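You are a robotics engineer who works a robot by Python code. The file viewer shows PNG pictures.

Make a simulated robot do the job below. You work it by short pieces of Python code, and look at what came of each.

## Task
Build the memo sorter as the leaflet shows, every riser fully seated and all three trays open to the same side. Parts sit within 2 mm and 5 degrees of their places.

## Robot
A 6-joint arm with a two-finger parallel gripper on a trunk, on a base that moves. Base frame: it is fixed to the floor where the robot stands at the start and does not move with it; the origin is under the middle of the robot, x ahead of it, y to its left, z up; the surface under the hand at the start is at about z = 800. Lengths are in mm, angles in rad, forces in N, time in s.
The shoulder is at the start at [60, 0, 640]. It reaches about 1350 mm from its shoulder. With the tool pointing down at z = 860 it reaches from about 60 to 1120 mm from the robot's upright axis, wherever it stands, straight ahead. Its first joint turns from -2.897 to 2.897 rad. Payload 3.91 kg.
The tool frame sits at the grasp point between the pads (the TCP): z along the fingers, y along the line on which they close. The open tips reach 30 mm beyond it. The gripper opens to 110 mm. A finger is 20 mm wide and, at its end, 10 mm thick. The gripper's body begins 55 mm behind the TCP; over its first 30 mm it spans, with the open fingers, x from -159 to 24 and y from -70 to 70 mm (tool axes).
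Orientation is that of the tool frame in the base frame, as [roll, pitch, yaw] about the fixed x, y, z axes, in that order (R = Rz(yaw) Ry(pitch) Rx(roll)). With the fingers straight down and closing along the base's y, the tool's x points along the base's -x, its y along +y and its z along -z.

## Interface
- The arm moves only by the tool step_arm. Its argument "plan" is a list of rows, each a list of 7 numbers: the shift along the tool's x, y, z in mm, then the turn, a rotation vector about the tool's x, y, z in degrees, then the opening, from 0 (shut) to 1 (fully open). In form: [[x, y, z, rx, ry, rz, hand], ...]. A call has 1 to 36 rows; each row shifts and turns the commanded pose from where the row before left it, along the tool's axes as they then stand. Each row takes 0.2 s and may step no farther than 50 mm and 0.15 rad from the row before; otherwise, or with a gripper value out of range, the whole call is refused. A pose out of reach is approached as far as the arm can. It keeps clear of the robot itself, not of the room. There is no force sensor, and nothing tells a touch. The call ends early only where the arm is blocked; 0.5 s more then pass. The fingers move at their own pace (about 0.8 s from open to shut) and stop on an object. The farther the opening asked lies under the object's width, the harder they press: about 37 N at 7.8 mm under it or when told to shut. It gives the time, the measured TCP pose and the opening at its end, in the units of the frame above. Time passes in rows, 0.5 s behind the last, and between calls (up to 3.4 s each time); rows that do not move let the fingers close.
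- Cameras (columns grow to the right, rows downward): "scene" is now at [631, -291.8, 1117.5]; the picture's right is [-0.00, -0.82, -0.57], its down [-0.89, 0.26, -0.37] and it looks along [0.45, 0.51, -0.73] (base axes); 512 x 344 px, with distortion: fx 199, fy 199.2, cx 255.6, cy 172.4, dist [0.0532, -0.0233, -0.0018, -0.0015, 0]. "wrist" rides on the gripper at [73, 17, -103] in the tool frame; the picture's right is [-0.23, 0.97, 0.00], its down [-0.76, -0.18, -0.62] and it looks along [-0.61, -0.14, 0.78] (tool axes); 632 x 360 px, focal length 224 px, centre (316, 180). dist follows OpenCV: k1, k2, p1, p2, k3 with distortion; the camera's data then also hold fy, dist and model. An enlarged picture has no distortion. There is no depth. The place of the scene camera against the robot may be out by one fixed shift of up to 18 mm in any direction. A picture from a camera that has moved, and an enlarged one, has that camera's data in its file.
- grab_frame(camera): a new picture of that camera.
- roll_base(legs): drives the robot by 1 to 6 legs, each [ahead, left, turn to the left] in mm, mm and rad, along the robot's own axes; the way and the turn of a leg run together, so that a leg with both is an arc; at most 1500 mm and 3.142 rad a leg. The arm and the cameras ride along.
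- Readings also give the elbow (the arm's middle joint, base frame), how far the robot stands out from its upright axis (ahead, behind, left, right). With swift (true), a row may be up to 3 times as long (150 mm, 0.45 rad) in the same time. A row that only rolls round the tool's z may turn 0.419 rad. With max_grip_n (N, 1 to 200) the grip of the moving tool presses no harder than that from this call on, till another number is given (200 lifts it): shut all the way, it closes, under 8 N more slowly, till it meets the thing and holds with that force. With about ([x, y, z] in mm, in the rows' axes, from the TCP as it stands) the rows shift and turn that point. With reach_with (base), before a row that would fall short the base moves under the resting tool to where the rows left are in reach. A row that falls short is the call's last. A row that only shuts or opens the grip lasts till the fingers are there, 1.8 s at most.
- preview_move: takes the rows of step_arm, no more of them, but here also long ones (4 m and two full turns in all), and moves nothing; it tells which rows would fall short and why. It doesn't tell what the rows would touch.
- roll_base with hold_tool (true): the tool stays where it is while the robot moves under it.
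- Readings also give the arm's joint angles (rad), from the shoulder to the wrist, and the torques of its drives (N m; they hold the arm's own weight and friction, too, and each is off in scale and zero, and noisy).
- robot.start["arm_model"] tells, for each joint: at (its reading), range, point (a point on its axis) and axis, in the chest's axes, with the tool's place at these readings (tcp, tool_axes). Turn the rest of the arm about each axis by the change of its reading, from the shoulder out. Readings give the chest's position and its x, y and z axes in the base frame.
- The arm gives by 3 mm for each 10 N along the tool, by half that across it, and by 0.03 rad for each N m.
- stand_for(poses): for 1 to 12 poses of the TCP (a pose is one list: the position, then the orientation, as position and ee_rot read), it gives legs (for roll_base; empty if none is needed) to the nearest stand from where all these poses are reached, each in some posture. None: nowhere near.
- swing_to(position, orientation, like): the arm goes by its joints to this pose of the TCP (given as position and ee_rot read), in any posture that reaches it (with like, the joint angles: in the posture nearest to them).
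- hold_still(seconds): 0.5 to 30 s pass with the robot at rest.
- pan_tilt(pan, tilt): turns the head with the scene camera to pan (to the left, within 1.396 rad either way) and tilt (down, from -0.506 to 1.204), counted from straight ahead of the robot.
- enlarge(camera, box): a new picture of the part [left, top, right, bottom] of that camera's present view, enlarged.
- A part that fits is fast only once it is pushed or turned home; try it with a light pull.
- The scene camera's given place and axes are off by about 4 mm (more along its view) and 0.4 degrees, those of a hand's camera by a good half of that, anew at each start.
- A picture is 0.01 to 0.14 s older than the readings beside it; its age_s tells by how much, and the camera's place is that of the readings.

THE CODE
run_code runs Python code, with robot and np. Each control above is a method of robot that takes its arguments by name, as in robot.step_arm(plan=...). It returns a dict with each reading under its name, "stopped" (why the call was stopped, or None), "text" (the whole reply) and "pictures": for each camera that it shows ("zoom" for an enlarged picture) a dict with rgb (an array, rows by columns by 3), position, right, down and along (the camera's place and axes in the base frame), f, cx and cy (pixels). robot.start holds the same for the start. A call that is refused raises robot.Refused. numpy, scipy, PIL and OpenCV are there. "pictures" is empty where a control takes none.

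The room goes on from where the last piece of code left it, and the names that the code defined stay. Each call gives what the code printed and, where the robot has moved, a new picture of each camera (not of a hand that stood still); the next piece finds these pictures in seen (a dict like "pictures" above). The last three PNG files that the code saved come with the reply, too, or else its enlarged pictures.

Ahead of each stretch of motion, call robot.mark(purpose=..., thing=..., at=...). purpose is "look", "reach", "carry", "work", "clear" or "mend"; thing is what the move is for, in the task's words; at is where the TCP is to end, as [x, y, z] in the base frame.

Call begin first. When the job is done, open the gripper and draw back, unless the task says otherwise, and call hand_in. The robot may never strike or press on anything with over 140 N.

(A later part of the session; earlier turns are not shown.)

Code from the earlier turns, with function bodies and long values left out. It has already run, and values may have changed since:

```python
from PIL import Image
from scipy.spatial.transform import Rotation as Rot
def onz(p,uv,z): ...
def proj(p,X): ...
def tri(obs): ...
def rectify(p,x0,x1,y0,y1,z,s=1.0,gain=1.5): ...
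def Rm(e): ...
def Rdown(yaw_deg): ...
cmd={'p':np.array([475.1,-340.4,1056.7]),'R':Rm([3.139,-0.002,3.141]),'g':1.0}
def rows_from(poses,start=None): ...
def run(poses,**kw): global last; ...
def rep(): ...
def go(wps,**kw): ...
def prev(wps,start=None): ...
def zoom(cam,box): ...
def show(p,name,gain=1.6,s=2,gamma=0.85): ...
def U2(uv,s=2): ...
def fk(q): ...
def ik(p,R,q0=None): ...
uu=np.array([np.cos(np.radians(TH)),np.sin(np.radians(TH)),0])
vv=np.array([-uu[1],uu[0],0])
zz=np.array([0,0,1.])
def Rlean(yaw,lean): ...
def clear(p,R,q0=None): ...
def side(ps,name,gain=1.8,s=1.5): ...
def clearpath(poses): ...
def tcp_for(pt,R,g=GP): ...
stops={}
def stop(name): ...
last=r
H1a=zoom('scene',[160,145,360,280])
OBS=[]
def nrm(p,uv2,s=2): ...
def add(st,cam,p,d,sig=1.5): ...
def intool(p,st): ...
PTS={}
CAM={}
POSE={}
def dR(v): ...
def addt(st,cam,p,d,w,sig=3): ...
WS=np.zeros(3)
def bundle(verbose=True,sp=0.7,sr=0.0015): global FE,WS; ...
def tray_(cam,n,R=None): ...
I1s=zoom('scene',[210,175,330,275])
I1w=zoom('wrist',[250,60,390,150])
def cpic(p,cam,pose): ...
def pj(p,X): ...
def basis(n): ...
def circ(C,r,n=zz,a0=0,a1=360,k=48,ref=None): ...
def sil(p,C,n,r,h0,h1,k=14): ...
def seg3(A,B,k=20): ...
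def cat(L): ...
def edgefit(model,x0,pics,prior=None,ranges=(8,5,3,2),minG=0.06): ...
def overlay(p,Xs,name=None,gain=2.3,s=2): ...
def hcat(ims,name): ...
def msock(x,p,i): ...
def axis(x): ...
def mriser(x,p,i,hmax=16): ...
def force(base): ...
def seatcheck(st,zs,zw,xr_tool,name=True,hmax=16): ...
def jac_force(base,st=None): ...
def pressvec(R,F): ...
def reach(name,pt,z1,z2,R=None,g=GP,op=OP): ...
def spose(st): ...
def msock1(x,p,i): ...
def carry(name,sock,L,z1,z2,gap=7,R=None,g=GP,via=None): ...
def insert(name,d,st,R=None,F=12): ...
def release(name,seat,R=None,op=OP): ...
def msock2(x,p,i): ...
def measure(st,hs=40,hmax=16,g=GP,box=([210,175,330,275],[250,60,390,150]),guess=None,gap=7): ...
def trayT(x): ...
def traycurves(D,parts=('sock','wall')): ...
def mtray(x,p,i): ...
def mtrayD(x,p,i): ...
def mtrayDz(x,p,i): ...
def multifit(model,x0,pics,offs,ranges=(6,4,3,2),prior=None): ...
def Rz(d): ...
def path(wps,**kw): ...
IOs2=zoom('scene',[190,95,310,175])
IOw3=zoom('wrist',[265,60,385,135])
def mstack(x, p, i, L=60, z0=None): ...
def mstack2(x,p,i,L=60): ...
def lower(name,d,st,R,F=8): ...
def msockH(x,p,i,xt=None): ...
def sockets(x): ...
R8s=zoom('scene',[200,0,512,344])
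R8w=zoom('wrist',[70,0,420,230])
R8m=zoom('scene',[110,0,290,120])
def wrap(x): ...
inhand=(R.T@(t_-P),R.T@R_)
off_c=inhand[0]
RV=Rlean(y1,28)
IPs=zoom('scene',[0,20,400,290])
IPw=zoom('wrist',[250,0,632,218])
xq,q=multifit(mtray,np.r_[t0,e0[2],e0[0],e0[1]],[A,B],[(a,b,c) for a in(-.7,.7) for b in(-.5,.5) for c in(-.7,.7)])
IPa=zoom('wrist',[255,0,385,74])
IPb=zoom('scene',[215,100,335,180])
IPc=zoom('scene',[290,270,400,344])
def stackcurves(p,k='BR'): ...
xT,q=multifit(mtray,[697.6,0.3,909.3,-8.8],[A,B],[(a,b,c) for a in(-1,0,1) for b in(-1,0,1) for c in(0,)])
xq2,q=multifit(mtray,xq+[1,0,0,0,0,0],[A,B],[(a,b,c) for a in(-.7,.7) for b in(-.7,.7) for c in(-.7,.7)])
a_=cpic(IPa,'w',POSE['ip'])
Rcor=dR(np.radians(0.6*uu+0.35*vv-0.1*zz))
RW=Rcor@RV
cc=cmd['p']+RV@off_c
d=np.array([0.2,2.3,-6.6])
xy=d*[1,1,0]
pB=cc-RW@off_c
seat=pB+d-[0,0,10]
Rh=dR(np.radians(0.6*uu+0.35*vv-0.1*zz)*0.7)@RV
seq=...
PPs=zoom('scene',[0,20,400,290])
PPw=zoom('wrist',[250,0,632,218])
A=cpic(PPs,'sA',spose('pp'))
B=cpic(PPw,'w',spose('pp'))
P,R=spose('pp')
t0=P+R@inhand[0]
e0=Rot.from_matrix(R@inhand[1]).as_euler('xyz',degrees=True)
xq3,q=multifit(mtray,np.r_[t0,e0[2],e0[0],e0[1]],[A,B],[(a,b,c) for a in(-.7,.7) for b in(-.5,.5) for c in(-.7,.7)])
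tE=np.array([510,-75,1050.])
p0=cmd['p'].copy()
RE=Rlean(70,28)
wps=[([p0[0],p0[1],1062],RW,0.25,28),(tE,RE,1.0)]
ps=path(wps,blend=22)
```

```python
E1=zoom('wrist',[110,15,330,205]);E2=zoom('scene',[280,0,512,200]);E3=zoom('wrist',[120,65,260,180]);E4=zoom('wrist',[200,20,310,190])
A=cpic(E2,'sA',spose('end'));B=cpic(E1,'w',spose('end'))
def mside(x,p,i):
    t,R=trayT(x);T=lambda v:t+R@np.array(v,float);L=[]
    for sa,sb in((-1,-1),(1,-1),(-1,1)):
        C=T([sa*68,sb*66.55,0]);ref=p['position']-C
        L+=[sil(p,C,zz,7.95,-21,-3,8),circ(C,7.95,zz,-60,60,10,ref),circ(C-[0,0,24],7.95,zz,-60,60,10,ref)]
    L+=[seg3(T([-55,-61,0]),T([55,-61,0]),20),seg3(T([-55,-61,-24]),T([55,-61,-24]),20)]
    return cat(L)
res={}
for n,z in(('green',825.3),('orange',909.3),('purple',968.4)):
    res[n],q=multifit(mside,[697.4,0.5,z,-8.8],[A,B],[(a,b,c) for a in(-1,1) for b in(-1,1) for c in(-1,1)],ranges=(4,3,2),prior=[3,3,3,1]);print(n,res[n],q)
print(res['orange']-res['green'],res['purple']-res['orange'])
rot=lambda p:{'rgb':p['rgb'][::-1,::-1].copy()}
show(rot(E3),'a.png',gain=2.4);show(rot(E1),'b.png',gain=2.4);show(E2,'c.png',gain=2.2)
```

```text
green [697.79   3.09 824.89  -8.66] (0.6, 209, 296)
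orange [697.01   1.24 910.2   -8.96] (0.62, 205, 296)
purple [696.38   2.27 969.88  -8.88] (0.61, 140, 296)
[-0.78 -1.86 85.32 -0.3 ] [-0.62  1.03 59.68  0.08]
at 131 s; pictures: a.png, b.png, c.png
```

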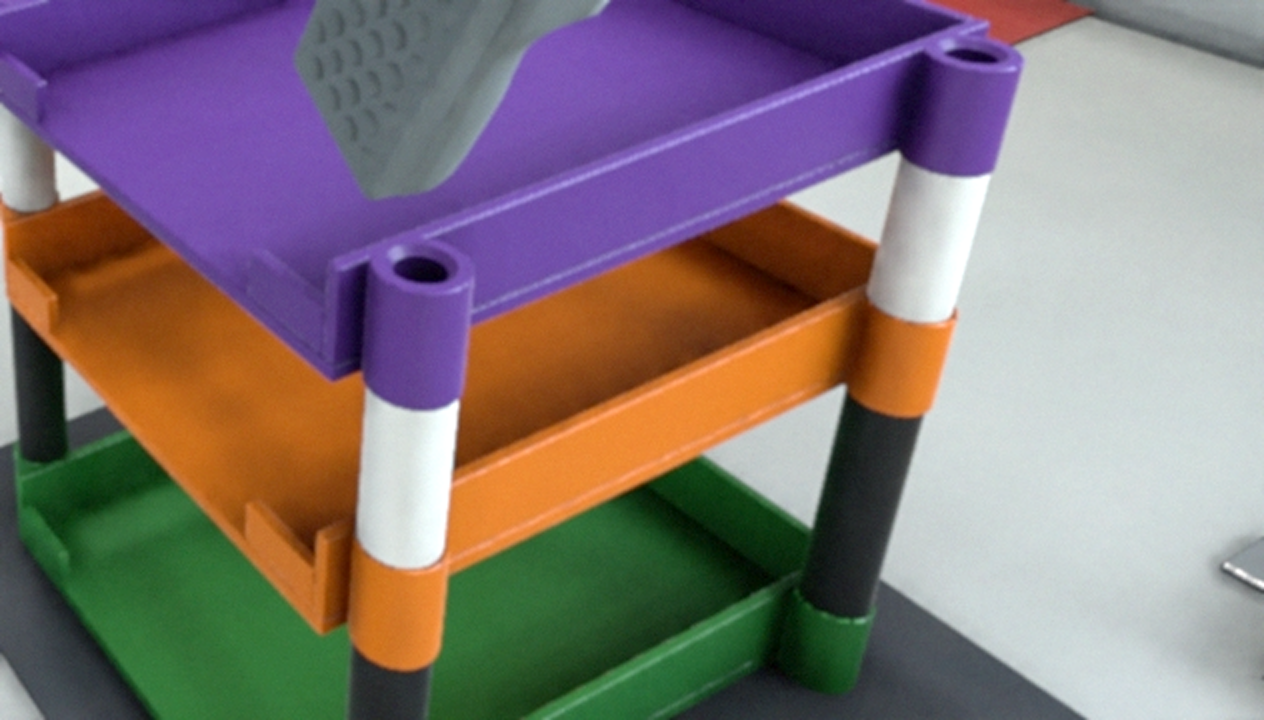

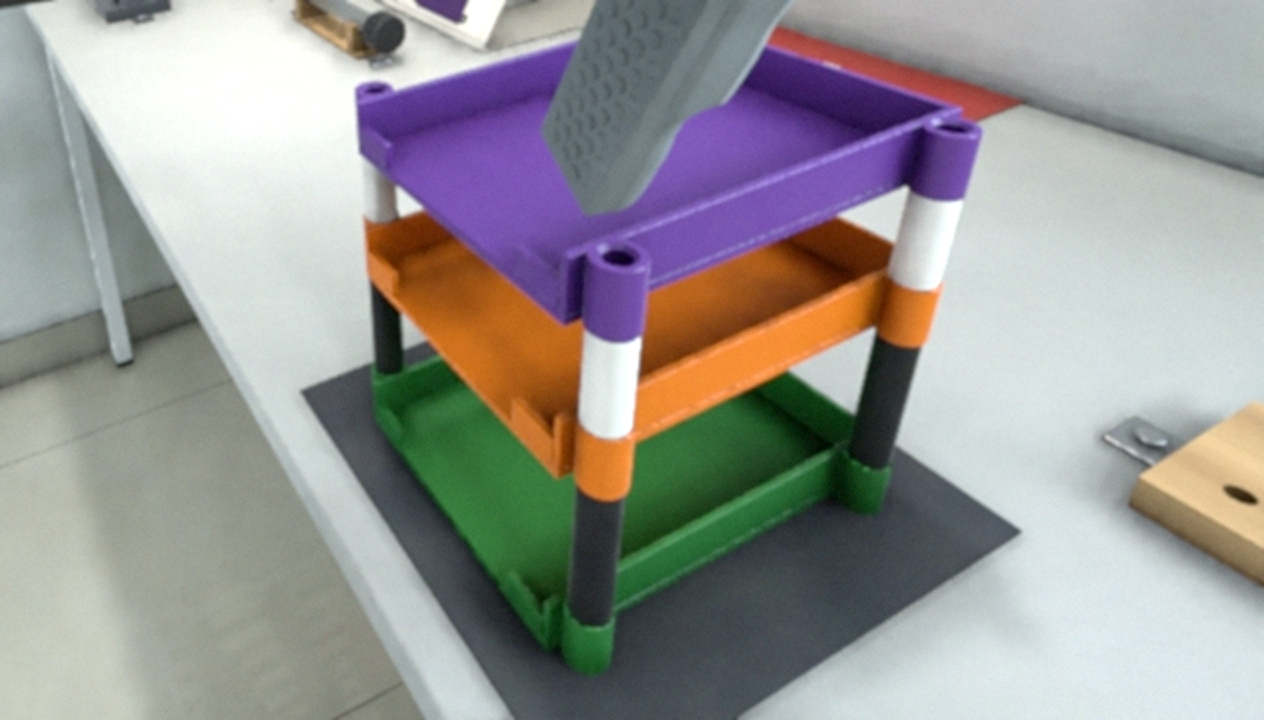

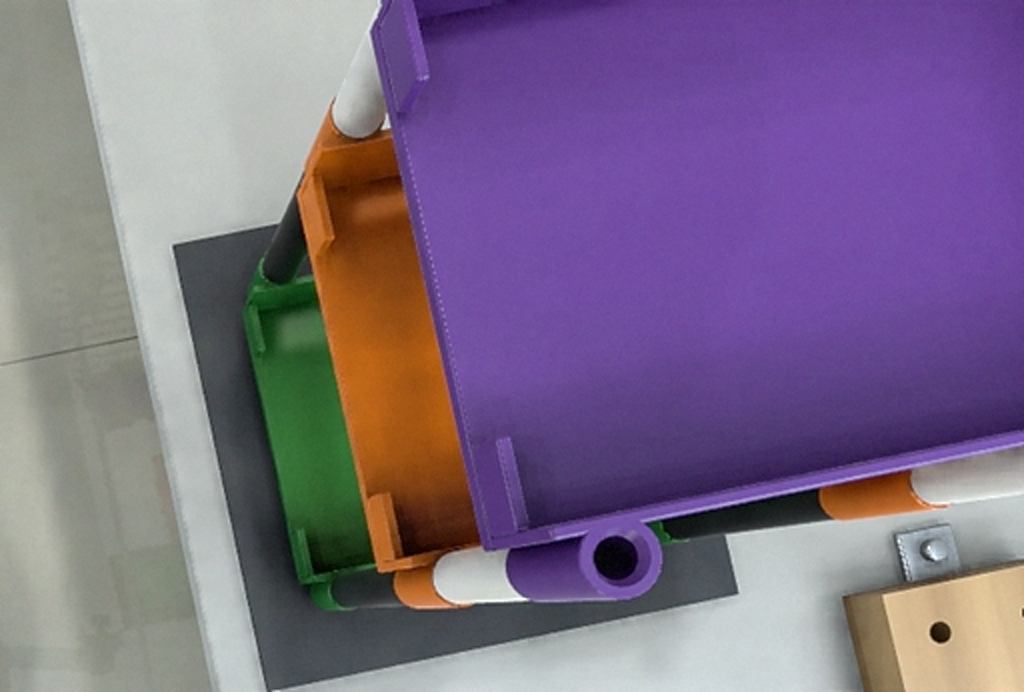

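```python
F1=zoom('scene',[305,140,430,195]);F2=zoom('wrist',[195,22,265,82]);F3=zoom('wrist',[190,65,260,145]);F4=zoom('scene',[285,5,365,105]);F5=zoom('wrist',[120,65,190,180]);F6=zoom('wrist',[265,90,305,190])
pe=spose('end');pf=[cpic(F1,'sA',pe),cpic(F2,'w',pe),cpic(F3,'w',pe)]
def mcyl(x,p,i,r,h,z):
    C=np.array([x[0],x[1],z]);return sil(p,C,zz,r,h[0],h[1],16)
c=sockets(np.array([697.2,1.5,0,-8.8]))['FR'][:2]
out={}
for n,r_,h_,z in(('green socket',7.95,(-18,-3),825.3),('black low',7,(6,22),825.3),('black high',7,(36,52),825.3),('orange socket',7.95,(-20,-4),909.5),('pale',7,(6,28),909.5),('purple socket',7.95,(-20,-4),968.7)):
    x,q=multifit(lambda x,p,i:mcyl(x,p,i,r_,h_,z),c,pf,[(a,b) for a in(-.7,.7) for b in(-.7,.7)],ranges=(5,3,2));out[n]=(x,r_,h_,z);print(n,x,q)
ims=[overlay(p,[mcyl(x,p,0,r_,h_,z)[0] for x,r_,h_,z in out.values()],gain=2.6,s=1.5) for p in pf]
Image.fromarray(ims[0]).save('a.png');hcat(ims[1:],'b.png')
```

```text
green socket [620.04 -52.79] (0.29, 56, 96)
black low [618.74 -53.62] (0.63, 56, 96)
black high [619.45 -53.78] (0.26, 73, 96)
orange socket [619.45 -53.75] (0.33, 58, 96)
pale [618.77 -53.33] (0.32, 33, 96)
purple socket [619.38 -53.03] (0.28, 62, 96)
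at 131 s; pictures: a.png, b.png
```

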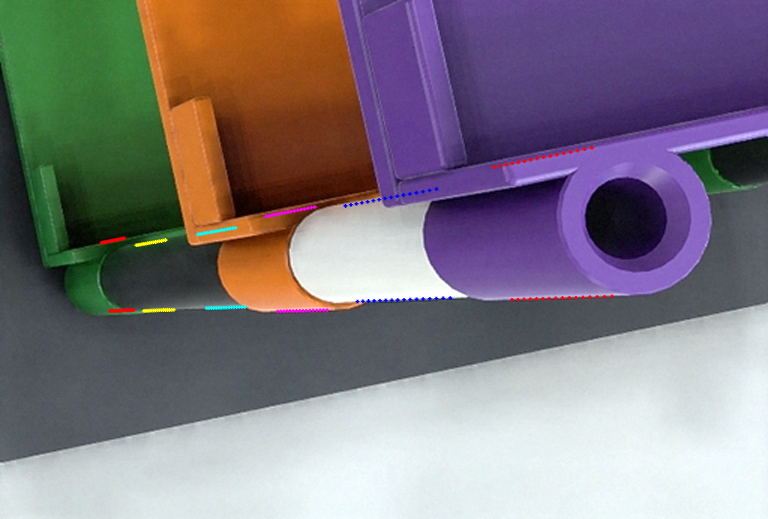

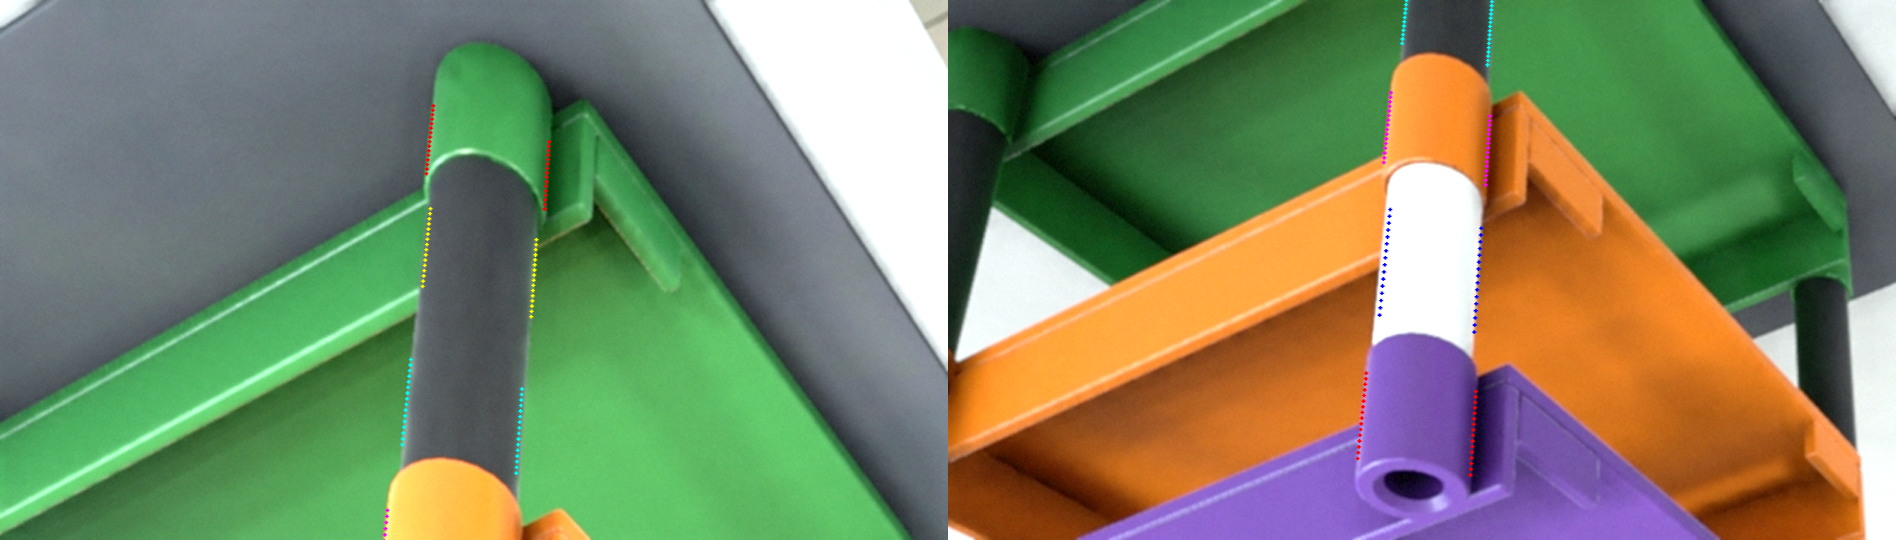

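Request:
hand_in()

```text
Handed in.
```

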